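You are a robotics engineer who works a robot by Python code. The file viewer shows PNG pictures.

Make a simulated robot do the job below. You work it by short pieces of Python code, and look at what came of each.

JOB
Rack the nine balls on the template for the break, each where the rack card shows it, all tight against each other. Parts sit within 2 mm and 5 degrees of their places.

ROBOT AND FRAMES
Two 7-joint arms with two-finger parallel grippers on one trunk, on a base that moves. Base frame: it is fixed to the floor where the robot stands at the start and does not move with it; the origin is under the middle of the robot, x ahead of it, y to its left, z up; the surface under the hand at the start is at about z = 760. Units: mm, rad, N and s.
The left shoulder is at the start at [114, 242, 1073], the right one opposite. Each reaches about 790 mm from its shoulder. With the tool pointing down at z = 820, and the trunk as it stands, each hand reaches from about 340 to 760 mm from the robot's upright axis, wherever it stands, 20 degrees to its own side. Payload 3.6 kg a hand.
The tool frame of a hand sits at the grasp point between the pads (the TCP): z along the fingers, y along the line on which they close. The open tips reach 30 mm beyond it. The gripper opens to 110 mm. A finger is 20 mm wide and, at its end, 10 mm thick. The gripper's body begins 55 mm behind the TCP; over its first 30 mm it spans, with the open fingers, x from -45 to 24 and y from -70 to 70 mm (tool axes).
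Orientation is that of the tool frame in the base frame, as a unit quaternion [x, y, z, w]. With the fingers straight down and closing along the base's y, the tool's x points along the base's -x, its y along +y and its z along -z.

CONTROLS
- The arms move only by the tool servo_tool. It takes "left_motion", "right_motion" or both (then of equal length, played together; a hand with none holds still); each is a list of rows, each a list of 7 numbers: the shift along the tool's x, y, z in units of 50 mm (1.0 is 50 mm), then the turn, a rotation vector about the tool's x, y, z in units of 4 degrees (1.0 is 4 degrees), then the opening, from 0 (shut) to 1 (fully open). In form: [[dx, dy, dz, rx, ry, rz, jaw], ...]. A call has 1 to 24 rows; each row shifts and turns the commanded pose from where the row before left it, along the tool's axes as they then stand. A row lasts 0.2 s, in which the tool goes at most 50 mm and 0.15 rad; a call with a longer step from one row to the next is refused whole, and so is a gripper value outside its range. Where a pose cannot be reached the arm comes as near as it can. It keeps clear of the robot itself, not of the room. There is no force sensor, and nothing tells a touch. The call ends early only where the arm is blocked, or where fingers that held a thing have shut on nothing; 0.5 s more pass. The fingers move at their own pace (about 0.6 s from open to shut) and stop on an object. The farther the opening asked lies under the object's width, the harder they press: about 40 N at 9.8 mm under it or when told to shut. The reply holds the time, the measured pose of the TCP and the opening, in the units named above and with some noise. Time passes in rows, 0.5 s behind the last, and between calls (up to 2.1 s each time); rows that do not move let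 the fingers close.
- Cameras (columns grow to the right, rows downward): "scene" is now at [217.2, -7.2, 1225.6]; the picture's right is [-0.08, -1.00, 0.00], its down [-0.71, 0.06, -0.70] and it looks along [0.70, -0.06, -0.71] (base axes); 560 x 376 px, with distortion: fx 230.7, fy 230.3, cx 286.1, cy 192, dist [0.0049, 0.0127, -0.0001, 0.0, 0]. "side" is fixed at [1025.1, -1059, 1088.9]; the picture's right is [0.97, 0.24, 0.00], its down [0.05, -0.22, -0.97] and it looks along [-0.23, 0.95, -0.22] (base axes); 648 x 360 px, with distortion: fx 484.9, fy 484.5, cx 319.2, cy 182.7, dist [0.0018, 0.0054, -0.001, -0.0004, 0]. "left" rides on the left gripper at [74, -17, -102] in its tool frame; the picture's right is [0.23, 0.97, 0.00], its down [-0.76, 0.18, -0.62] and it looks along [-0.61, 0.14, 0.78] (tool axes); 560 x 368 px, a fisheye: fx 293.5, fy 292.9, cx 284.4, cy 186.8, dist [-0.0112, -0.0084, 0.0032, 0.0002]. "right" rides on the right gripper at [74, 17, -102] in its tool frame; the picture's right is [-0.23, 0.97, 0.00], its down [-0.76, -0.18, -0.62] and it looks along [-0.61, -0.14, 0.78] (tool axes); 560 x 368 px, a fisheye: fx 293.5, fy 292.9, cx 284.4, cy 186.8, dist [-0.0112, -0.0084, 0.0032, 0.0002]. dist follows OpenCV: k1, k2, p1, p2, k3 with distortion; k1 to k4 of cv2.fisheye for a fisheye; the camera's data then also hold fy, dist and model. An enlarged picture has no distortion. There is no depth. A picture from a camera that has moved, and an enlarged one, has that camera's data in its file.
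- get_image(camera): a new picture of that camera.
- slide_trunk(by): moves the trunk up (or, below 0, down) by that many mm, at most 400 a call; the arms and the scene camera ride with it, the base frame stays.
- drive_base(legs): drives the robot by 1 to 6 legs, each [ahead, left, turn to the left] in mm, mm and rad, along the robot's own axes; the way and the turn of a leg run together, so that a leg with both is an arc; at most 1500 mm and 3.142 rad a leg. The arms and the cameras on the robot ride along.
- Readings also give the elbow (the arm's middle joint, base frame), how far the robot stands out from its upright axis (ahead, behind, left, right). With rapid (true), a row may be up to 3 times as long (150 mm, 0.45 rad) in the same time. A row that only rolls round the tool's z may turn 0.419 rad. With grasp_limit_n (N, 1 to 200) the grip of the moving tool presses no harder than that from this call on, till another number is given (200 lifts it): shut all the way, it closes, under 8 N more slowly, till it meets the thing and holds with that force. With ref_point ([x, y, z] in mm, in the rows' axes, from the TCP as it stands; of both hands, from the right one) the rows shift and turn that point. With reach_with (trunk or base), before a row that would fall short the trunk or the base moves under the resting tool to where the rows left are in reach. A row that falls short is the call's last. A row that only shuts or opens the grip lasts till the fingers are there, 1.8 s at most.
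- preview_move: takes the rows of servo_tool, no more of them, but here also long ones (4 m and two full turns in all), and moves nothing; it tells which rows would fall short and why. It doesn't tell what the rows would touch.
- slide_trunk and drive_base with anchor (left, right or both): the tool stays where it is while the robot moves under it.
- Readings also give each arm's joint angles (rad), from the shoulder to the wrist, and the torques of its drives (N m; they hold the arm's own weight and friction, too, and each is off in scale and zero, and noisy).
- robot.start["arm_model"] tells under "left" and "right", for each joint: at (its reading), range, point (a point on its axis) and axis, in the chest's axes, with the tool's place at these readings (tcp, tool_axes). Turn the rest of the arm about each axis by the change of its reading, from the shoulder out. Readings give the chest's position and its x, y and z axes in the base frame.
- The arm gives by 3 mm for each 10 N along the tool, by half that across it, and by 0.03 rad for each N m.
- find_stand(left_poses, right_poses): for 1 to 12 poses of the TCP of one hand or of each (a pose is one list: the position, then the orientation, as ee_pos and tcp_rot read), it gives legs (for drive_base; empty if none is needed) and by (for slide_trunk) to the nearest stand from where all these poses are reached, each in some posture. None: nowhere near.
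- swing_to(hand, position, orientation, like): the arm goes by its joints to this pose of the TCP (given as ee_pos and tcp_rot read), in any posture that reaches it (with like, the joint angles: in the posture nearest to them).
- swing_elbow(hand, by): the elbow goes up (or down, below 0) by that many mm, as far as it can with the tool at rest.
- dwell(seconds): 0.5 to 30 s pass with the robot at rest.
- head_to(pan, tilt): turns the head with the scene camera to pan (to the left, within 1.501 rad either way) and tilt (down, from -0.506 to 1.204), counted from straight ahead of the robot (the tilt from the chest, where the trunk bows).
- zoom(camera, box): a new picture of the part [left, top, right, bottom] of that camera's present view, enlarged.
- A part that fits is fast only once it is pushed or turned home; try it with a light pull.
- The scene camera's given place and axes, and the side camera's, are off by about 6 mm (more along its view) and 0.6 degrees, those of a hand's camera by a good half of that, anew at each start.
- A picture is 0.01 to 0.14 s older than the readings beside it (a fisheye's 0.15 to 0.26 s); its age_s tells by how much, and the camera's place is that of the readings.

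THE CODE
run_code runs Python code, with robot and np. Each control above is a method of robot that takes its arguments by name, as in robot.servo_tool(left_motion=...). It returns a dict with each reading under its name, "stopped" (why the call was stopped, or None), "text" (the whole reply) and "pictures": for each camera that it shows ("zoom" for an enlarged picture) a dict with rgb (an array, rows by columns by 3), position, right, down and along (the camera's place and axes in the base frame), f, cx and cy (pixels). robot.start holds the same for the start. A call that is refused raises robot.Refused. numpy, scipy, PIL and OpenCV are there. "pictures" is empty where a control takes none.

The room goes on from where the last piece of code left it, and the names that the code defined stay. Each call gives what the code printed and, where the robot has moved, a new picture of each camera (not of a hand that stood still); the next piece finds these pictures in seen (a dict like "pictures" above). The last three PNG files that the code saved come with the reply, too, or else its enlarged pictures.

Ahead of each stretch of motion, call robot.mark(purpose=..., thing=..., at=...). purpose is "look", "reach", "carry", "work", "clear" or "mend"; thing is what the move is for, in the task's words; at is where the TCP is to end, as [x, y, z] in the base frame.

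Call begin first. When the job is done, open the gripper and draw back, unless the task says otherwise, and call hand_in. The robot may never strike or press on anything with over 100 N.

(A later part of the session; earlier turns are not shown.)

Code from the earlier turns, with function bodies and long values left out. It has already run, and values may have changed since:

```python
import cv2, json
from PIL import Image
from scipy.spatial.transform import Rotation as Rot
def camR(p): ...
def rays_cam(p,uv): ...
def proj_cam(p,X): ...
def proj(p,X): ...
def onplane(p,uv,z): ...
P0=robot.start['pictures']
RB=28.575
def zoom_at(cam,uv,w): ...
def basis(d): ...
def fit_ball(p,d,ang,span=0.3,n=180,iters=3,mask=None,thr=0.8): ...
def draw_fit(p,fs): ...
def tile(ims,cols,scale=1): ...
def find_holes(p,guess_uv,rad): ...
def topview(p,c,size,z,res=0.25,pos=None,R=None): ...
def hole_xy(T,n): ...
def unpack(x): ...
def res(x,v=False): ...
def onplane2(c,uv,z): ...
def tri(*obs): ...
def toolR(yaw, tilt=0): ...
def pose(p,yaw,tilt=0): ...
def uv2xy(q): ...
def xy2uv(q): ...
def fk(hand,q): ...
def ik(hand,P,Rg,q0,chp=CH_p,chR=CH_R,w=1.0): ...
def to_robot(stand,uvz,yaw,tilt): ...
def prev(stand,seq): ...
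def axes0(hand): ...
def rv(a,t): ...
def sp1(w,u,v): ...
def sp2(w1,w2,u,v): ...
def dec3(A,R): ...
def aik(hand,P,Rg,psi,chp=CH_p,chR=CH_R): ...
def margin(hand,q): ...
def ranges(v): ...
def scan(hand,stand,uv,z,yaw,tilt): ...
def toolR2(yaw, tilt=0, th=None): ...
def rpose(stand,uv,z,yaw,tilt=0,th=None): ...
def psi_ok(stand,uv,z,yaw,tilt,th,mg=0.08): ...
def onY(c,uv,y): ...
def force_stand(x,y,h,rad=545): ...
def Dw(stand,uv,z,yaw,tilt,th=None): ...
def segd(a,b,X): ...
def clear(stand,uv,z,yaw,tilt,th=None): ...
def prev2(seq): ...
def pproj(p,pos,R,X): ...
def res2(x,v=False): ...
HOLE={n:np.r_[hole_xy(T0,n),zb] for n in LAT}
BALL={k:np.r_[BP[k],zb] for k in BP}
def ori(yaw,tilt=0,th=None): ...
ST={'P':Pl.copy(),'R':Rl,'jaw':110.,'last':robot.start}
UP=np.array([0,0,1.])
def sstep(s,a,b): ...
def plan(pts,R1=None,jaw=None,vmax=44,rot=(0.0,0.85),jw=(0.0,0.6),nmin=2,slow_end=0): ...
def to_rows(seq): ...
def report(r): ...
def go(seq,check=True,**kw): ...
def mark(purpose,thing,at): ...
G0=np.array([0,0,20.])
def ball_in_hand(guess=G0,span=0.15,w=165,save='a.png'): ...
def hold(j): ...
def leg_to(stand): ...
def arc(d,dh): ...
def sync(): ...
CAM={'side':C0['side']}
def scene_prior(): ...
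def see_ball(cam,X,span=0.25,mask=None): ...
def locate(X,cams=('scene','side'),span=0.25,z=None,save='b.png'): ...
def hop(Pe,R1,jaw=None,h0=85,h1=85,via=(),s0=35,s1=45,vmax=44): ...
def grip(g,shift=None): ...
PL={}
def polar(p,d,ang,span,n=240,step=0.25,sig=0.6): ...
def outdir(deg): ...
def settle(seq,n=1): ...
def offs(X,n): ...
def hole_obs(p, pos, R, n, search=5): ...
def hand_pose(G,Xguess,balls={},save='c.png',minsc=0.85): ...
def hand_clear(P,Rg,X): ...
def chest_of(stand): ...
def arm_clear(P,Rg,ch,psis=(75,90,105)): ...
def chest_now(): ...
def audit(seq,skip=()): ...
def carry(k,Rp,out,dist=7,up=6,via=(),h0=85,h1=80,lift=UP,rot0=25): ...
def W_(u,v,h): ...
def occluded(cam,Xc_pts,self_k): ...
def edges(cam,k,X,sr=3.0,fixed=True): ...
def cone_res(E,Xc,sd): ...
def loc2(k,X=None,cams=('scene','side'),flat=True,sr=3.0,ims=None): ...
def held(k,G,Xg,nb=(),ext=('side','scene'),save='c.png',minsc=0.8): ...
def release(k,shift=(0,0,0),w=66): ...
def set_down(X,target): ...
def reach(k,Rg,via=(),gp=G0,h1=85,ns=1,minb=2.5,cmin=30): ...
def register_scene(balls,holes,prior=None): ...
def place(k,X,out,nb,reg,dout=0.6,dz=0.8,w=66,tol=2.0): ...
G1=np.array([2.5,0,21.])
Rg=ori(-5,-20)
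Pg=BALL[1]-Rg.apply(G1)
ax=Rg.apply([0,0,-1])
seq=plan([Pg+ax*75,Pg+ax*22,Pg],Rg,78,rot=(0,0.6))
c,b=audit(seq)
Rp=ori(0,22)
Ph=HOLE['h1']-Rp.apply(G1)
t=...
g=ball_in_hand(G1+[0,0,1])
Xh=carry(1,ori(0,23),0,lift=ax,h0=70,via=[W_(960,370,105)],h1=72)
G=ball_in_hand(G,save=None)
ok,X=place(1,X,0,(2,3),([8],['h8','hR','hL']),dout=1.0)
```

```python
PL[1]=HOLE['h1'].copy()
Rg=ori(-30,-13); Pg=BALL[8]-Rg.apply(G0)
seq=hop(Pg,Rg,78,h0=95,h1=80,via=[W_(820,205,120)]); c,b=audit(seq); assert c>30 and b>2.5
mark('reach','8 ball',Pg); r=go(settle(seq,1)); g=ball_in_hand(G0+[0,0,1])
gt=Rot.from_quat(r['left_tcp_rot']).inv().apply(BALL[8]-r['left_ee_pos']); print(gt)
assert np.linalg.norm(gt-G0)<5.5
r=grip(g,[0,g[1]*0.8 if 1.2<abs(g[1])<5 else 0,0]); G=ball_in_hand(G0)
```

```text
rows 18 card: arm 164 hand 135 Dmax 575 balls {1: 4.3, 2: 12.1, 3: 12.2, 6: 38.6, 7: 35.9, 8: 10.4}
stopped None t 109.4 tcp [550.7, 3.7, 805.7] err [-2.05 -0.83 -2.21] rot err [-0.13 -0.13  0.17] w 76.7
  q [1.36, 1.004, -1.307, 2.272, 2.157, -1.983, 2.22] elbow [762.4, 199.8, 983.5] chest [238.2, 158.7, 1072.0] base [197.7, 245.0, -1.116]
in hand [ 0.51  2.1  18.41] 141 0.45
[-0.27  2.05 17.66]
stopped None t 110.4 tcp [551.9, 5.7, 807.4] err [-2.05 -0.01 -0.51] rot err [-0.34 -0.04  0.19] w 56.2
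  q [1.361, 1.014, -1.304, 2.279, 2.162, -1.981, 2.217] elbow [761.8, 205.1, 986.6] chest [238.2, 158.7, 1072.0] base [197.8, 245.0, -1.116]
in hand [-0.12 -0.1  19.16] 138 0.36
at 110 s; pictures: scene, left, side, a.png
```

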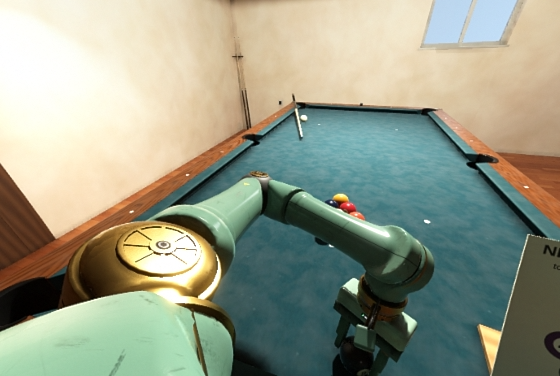

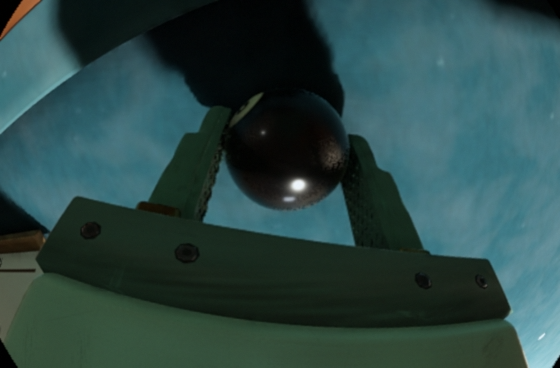

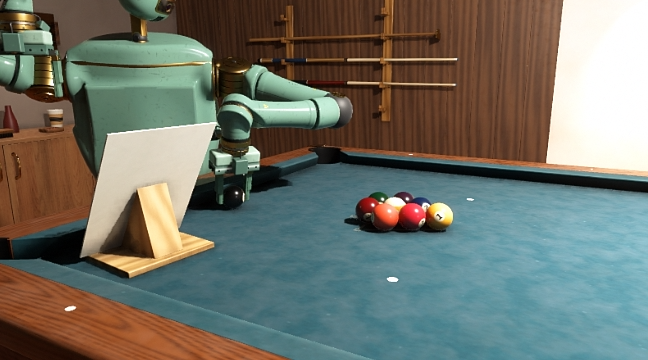

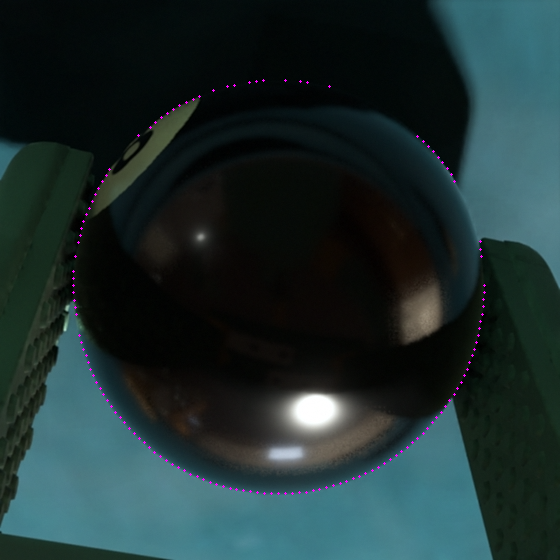

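```python
Rp=ori(0,0); o=outdir(180); Pf=HOLE['h8']-Rp.apply(G); Pe=Pf+o*8+UP*6; Ps=ST['P']
seq=plan([Ps+UP*50,Pf+o*50+UP*45,Pe],Rp,rot=(0.08,0.8)); c,b=audit(seq,skip=(8,)); assert c>30 and b>3.5
mark('carry','8 ball',Pf); r=go(settle(seq,2)); Xh=HOLE['h8']+o*8+UP*6
G=ball_in_hand(G,save=None); register_scene([],['hR','hL'])
X=held(8,G,Xh)
```

```text
rows 11 card: arm 167 hand 138 Dmax 451 balls {6: 7.3, 7: 7.3}
stopped None t 113.1 tcp [841.8, 11.3, 812.5] err [ 0.03  1.84 -1.09] rot err [-0.16 -0.33  0.1 ] w 56.2
  q [1.344, 1.33, -1.178, 1.662, 2.004, -1.792, 1.723] elbow [770.4, 293.9, 1028.1] chest [238.4, 158.7, 1072.0] base [197.7, 245.0, -1.116]
in hand [-0.06 -0.17 18.91] 136 0.3
scene corr [ 0.05  0.12  0.1  -0.   -0.02  0.03] {'hR': 0.02, 'hL': 0.02}
held 8 off [-7.77  1.29  4.15] {'pr': 0.9, 'hR': 0.2, 'side': 1.9, 'scene': 1.8} sd [0.19 0.14 0.14]
at 113 s; pictures: scene, left, side, c.png
```

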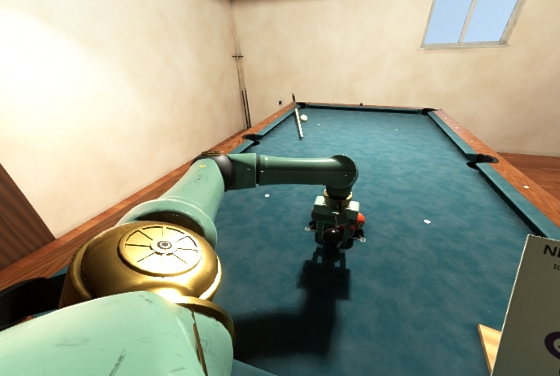

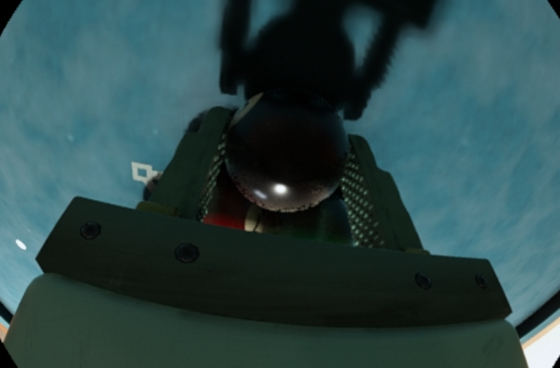

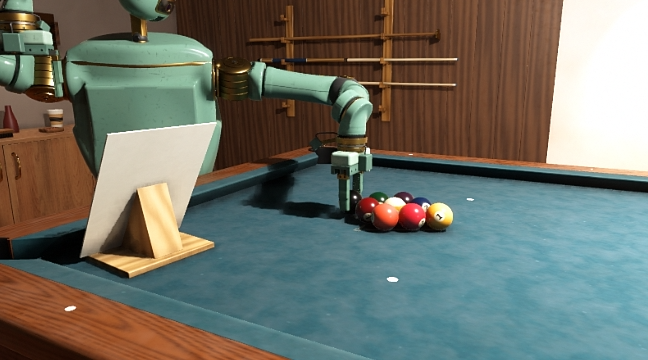

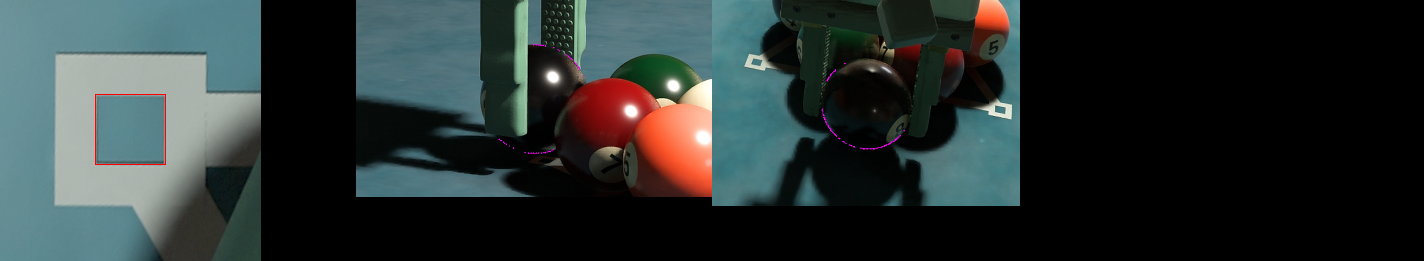

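```python
ok,X=place(8,X,180,(),([],['hR','hL']),dout=0.8)
print(ok)
```

```text
stopped None t 114.4 tcp [847.6, 7.9, 809.4] err [-0.55  1.54 -0.84] rot err [-0.14 -0.21  0.1 ] w 56.2
  q [1.346, 1.309, -1.175, 1.618, 2.0, -1.792, 1.7] elbow [772.7, 290.3, 1027.7] chest [238.4, 158.7, 1072.0] base [197.7, 245.0, -1.116]
scene corr [-0.16  0.18  0.29  0.01 -0.02  0.02] {'hR': 0.05, 'hL': 0.06}
held 8 off [-0.04 -0.58  1.57] {'pr': 0.9, 'hR': 0.4, 'side': 1.6, 'scene': 1.6} sd [0.2  0.14 0.15]
stopped None t 115.3 tcp [846.9, 7.5, 808.4] err [-1.25  1.14 -0.67] rot err [-0.03 -0.23  0.1 ] w 66.4
  q [1.344, 1.309, -1.175, 1.618, 1.998, -1.792, 1.7] elbow [773.0, 286.8, 1028.7] chest [238.4, 158.7, 1072.0] base [197.8, 245.0, -1.116]
in hand [-0.47  0.8  19.58] 151 0.29
held 8 off [-0.35  0.02 -0.13] {'pr': 0.1, 'side': 1.7, 'scene': 1.8} sd [0.22 0.14 0.13]
True
at 115 s; pictures: scene, left, side, a.png, c.png
```

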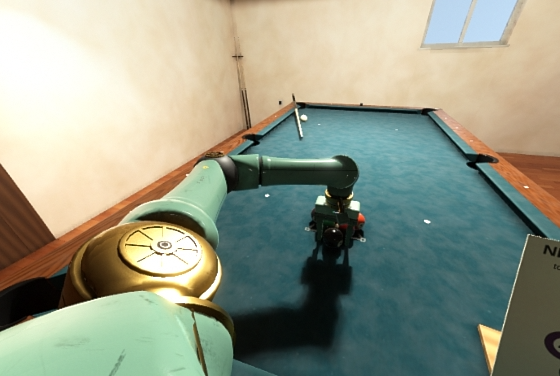

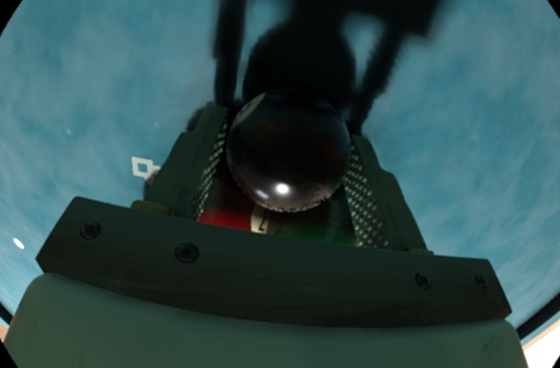

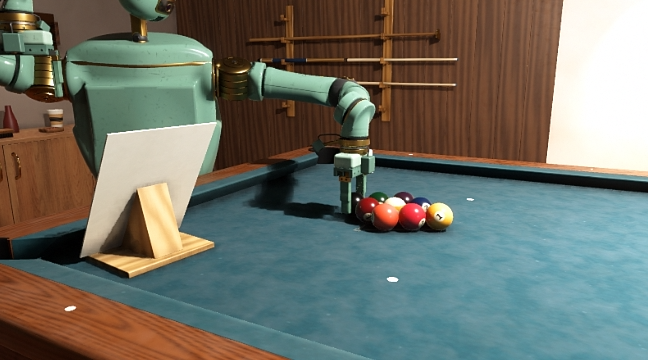

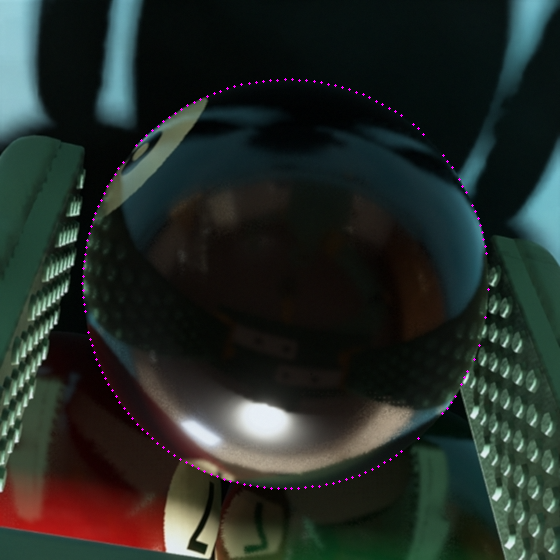

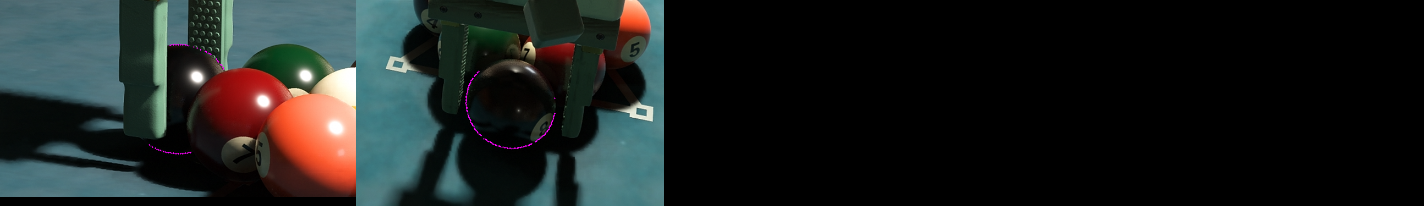

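```python
PL[8]=HOLE['h8'].copy()
Ps=ST['P']; Rm=ori(-40,0); Pm=W_(790,390,250)
seq=plan([Ps+UP*15,Ps+UP*110+o*10,Pm],Rm,110,rot=(0.22,1),jw=(0.2,0.8)); c,b=audit(seq); assert b>2.5
mark('clear','rack',Pm); r=go(settle(seq,1))
register_scene([],['hR','hL'])
for k in PL: PL[k]=HOLE['h%d'%k].copy()
F={k:loc2(k) for k in (1,2,3,4,9,5,6,7,8)}
import itertools
print({(a,b):round(float(np.linalg.norm(F[a]-F[b])-2*RB),2) for a,b in itertools.combinations(F,2) if np.linalg.norm(F[a]-F[b])<70})
uv=pproj(P0['scene'],*CAM['scene'],HOLE['h9'])[0]; Image.fromarray(zoom_at('scene',uv+[0,3],85)['rgb']).resize((1120,750),Image.BICUBIC).save('a.png')
uv=pproj(P0['side'],*CAM['side'],HOLE['h9'])[0]; Image.fromarray(zoom_at('side',uv,135)['rgb']).resize((1166,646),Image.BICUBIC).save('b.png')
pl=r['pictures']['left']; uv=proj(pl,HOLE['h9'])[0]; Image.fromarray(zoom_at('left',uv,190)['rgb']).resize((900,900),Image.BICUBIC).save('c.png')
```

```text
rows 11 card: arm 281 hand 253 Dmax 458 balls {6: 12.0, 7: 12.1, 8: 3.6}
stopped None t 118.0 tcp [862.5, 165.5, 1037.1] err [-3.    0.86 -1.32] rot err [-0.05 -0.1   0.07] w 108.4
  q [1.379, 1.707, -0.642, 1.716, 2.88, -2.724, 1.391] elbow [740.2, 392.5, 1100.2] chest [238.3, 158.8, 1072.0] base [197.7, 245.0, -1.116]
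scene corr [-0.16  0.18  0.29  0.01 -0.02  0.02] {'hR': 0.05, 'hL': 0.06}
1 off [ 0.46 -0.02  0.26] {'scene': 93, 'side': 110} sd [0.08 0.09 0.06]
2 off [ 0.39 -0.27  0.16] {'scene': 91, 'side': 63} sd [0.09 0.09 0.06]
3 off [ 0.45 -0.18  0.2 ] {'scene': 89, 'side': 118} sd [0.08 0.09 0.06]
4 off [ 0.21 -0.12  0.13] {'scene': 118, 'side': 63} sd [0.1  0.08 0.06]
9 off [ 0.27 -0.08  0.29] {'scene': 87, 'side': 64} sd [0.09 0.09 0.06]
5 off [ 0.11 -0.29  0.15] {'scene': 118, 'side': 112} sd [0.08 0.09 0.06]
6 off [0.08 0.18 0.11] {'scene': 112, 'side': 58} sd [0.1  0.08 0.06]
7 off [ 0.07 -0.46  0.15] {'scene': 128, 'side': 90} sd [0.09 0.09 0.06]
8 off [-0.18 -0.23 -0.04] {'scene': 124, 'side': 128} sd [0.08 0.08 0.06]
{(1, 2): -0.05, (1, 3): 0.1, (2, 3): -0.07, (2, 4): 0.23, (2, 9): 0.01, (3, 9): 0.21, (3, 5): 0.35, (4, 9): -0.03, (4, 6): -0.02, (9, 5): 0.23, (9, 6): 0.31, (9, 7): 0.38, (5, 7): -0.04, (6, 7): 0.65, (6, 8): 0.44, (7, 8): 0.34}
Traceback (most recent call last):
  File "code65", line 13, in <module>
    pl=r['pictures']['left']; uv=proj(pl,HOLE['h9'])[0]; Image.fromarray(zoom_at('left',uv,190)['rgb']).resize((900,900),Image.BICUBIC).save('c.png')
       ~~~~~~~~~~~~~^^^^^^^^
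KeyError: 'left'
at 118 s; pictures: scene, left, side, a.png, b.png
```

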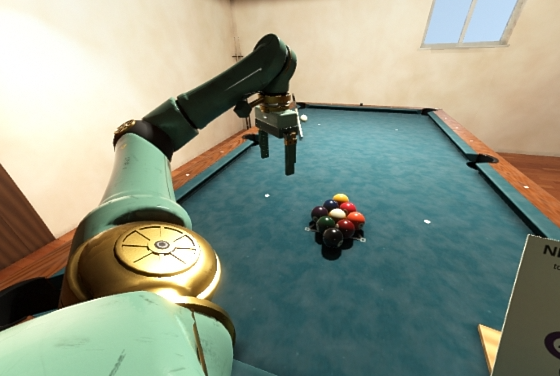

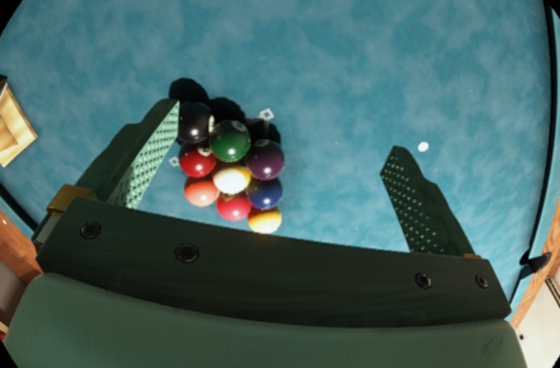

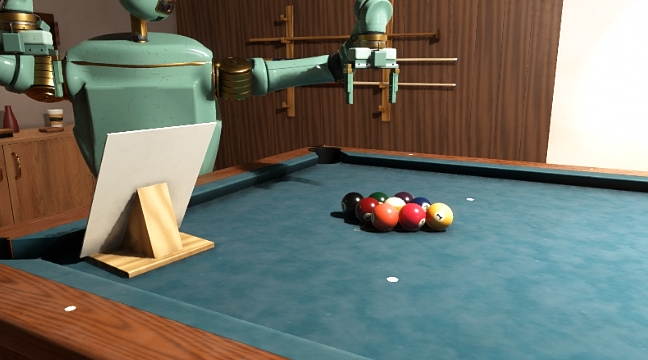

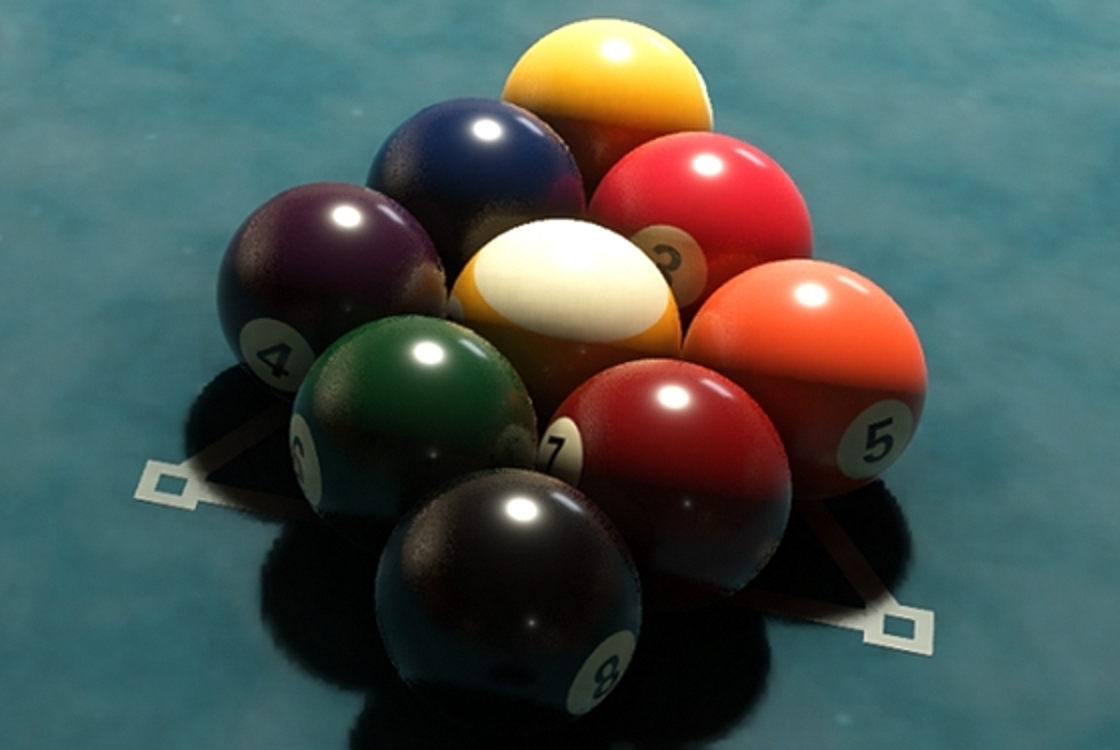

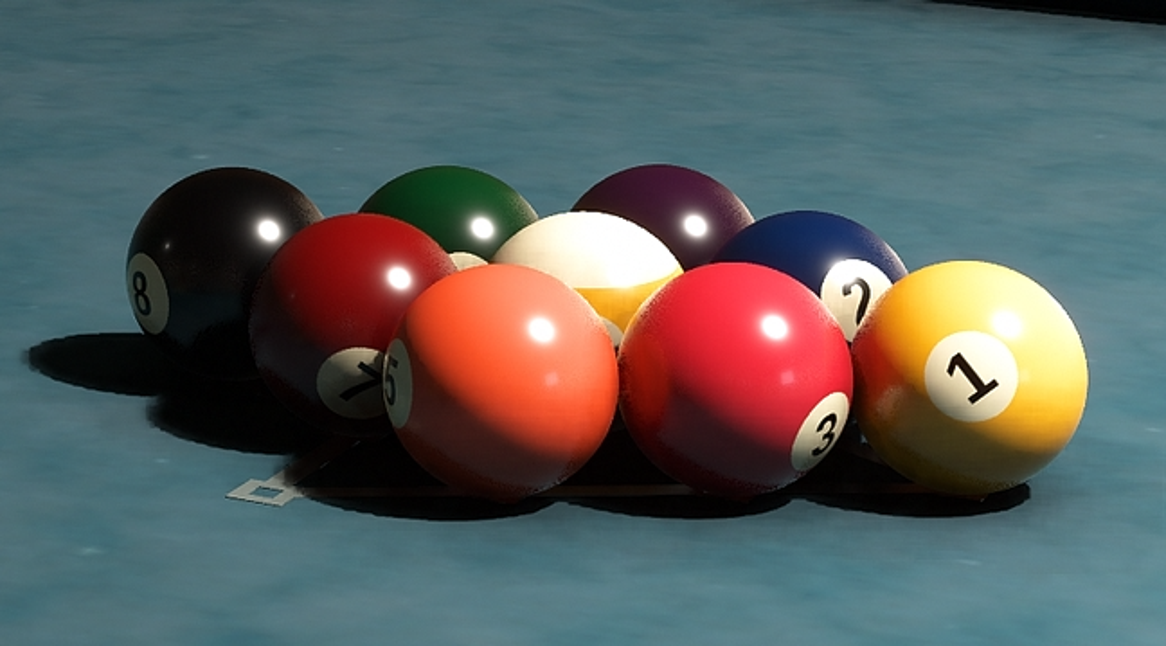

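```python
Image.fromarray(zoom_at('left',(232,165),150)['rgb']).resize((1000,1000),Image.BICUBIC).save('a.png')
ims=[]
def gam(im): return (255*(im/255.)**0.6).astype(np.uint8)
for c,pairs in (('scene',((6,7),(9,5),(4,9))),('side',((3,5),(1,3)))):
    for a,b in pairs:
        M=(F[a]+F[b])/2; p=zoom_at(c,pproj(P0[c],*CAM[c],M)[0],36); q=pproj(p,*CAM[c],M)[0]; s=p['f']/np.linalg.norm(M-CAM[c][0]); print(c,a,b,'px/mm',round(s,1))
        ims.append(gam(cv2.resize(cv2.getRectSubPix(p['rgb'],(int(30*s),int(30*s)),(float(q[0]),float(q[1]))),(400,400),interpolation=cv2.INTER_CUBIC)))
for uv in ((213,131),(214,151),(214,169)):
    p=zoom_at('left',uv,36); ims.append(gam(cv2.resize(p['rgb'][120:440,120:440],(400,400),interpolation=cv2.INTER_CUBIC)))
tile(ims,4).save('b.png')
now=robot.get_image(camera='side')['pictures']['side']['rgb']
tile([P0['side']['rgb'][100:300,50:250],now[100:300,50:250]],2,2.0).save('c.png')
```

```text
scene 6 7 px/mm 4.9
scene 9 5 px/mm 4.7
scene 4 9 px/mm 4.6
side 3 5 px/mm 7.3
side 1 3 px/mm 7.2
at 118 s; pictures: a.png, b.png, c.png
```

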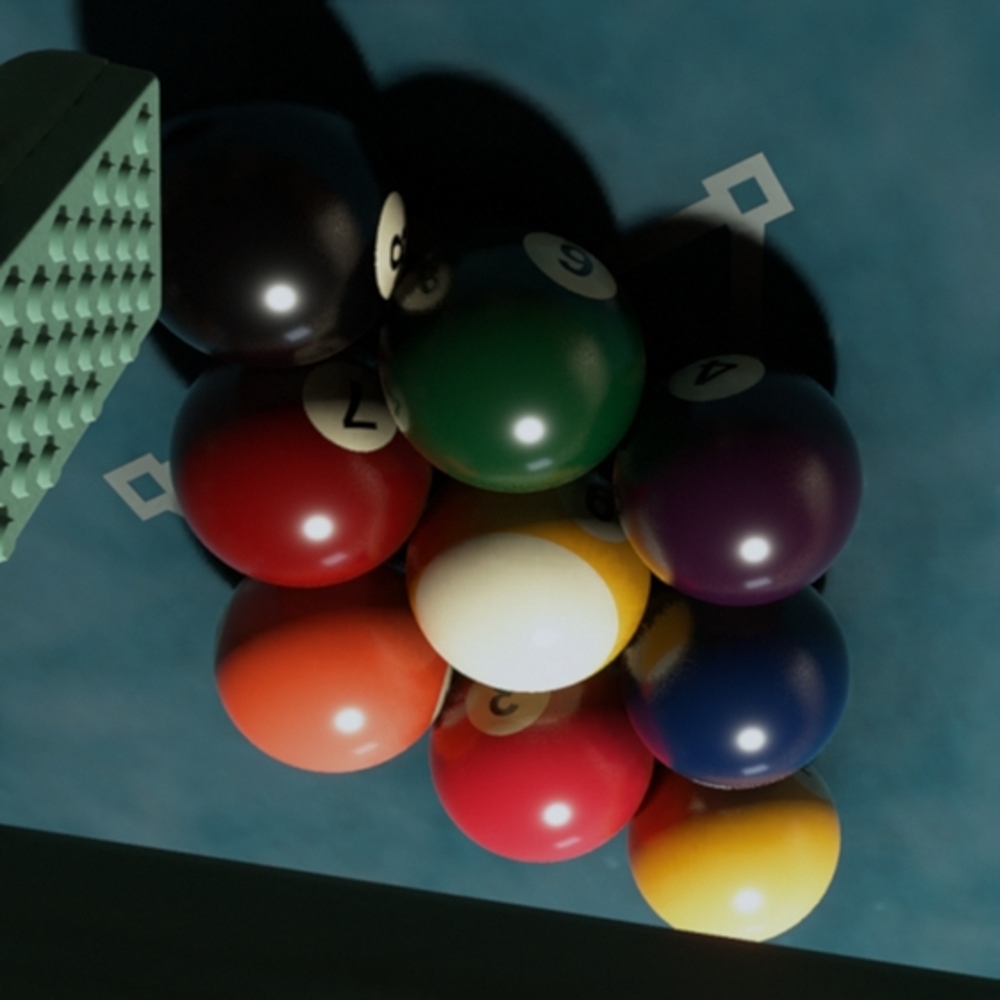

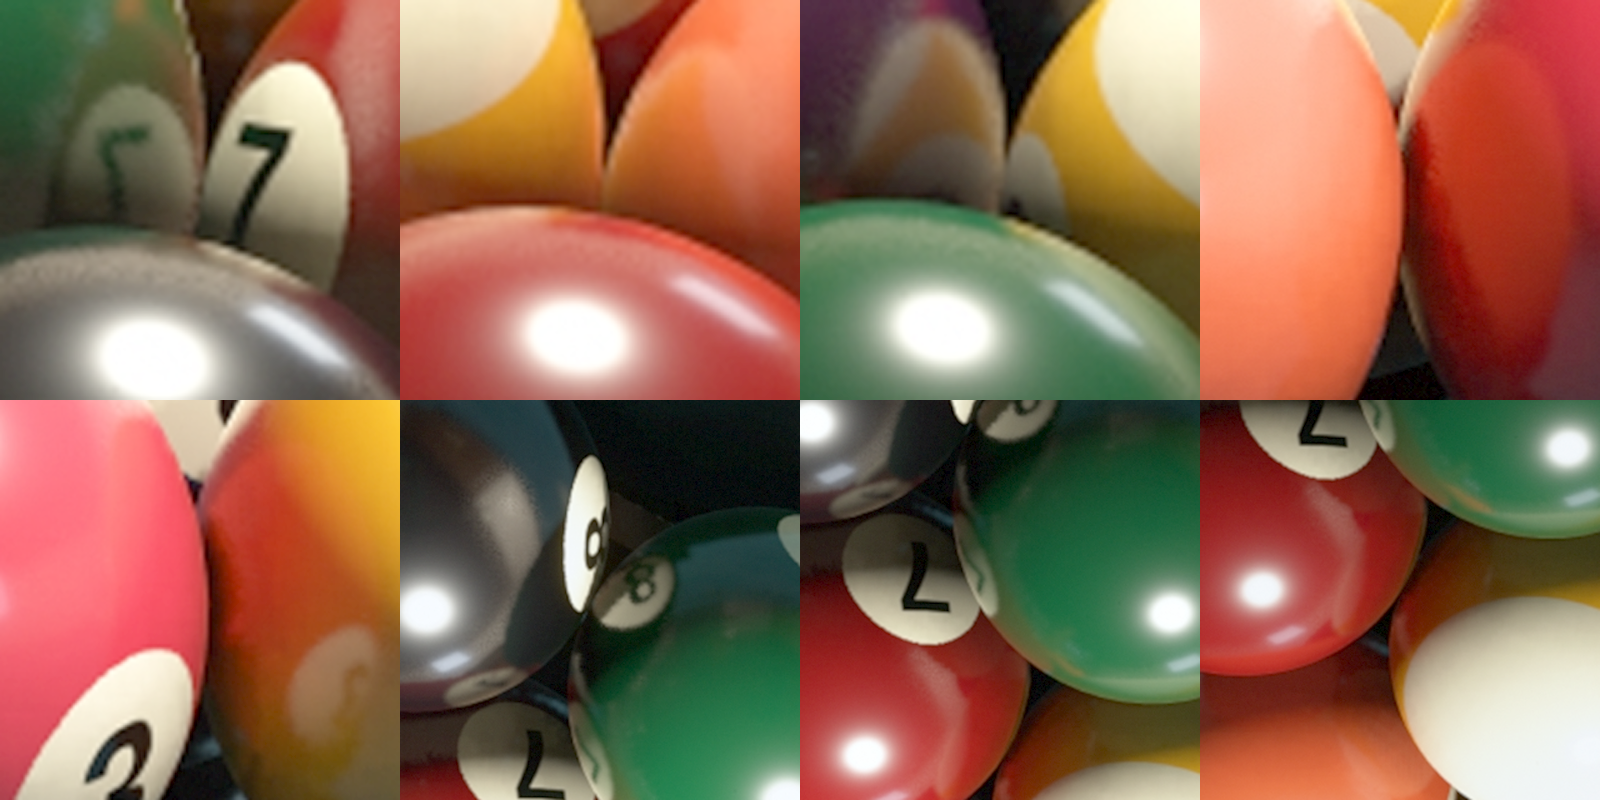

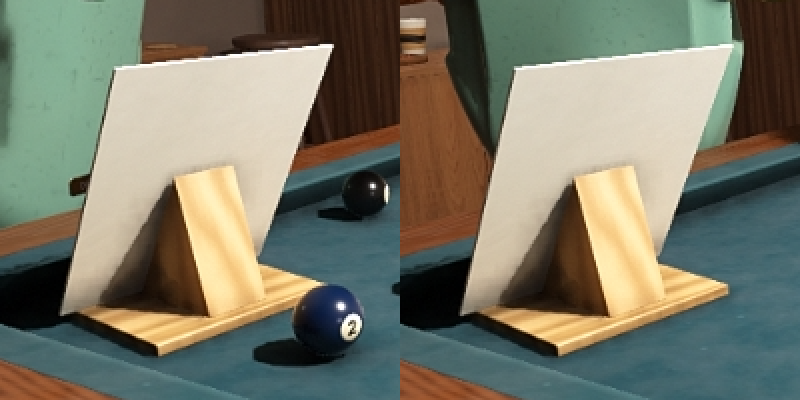

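Request:
hand_in()

```text
Handed in.
```

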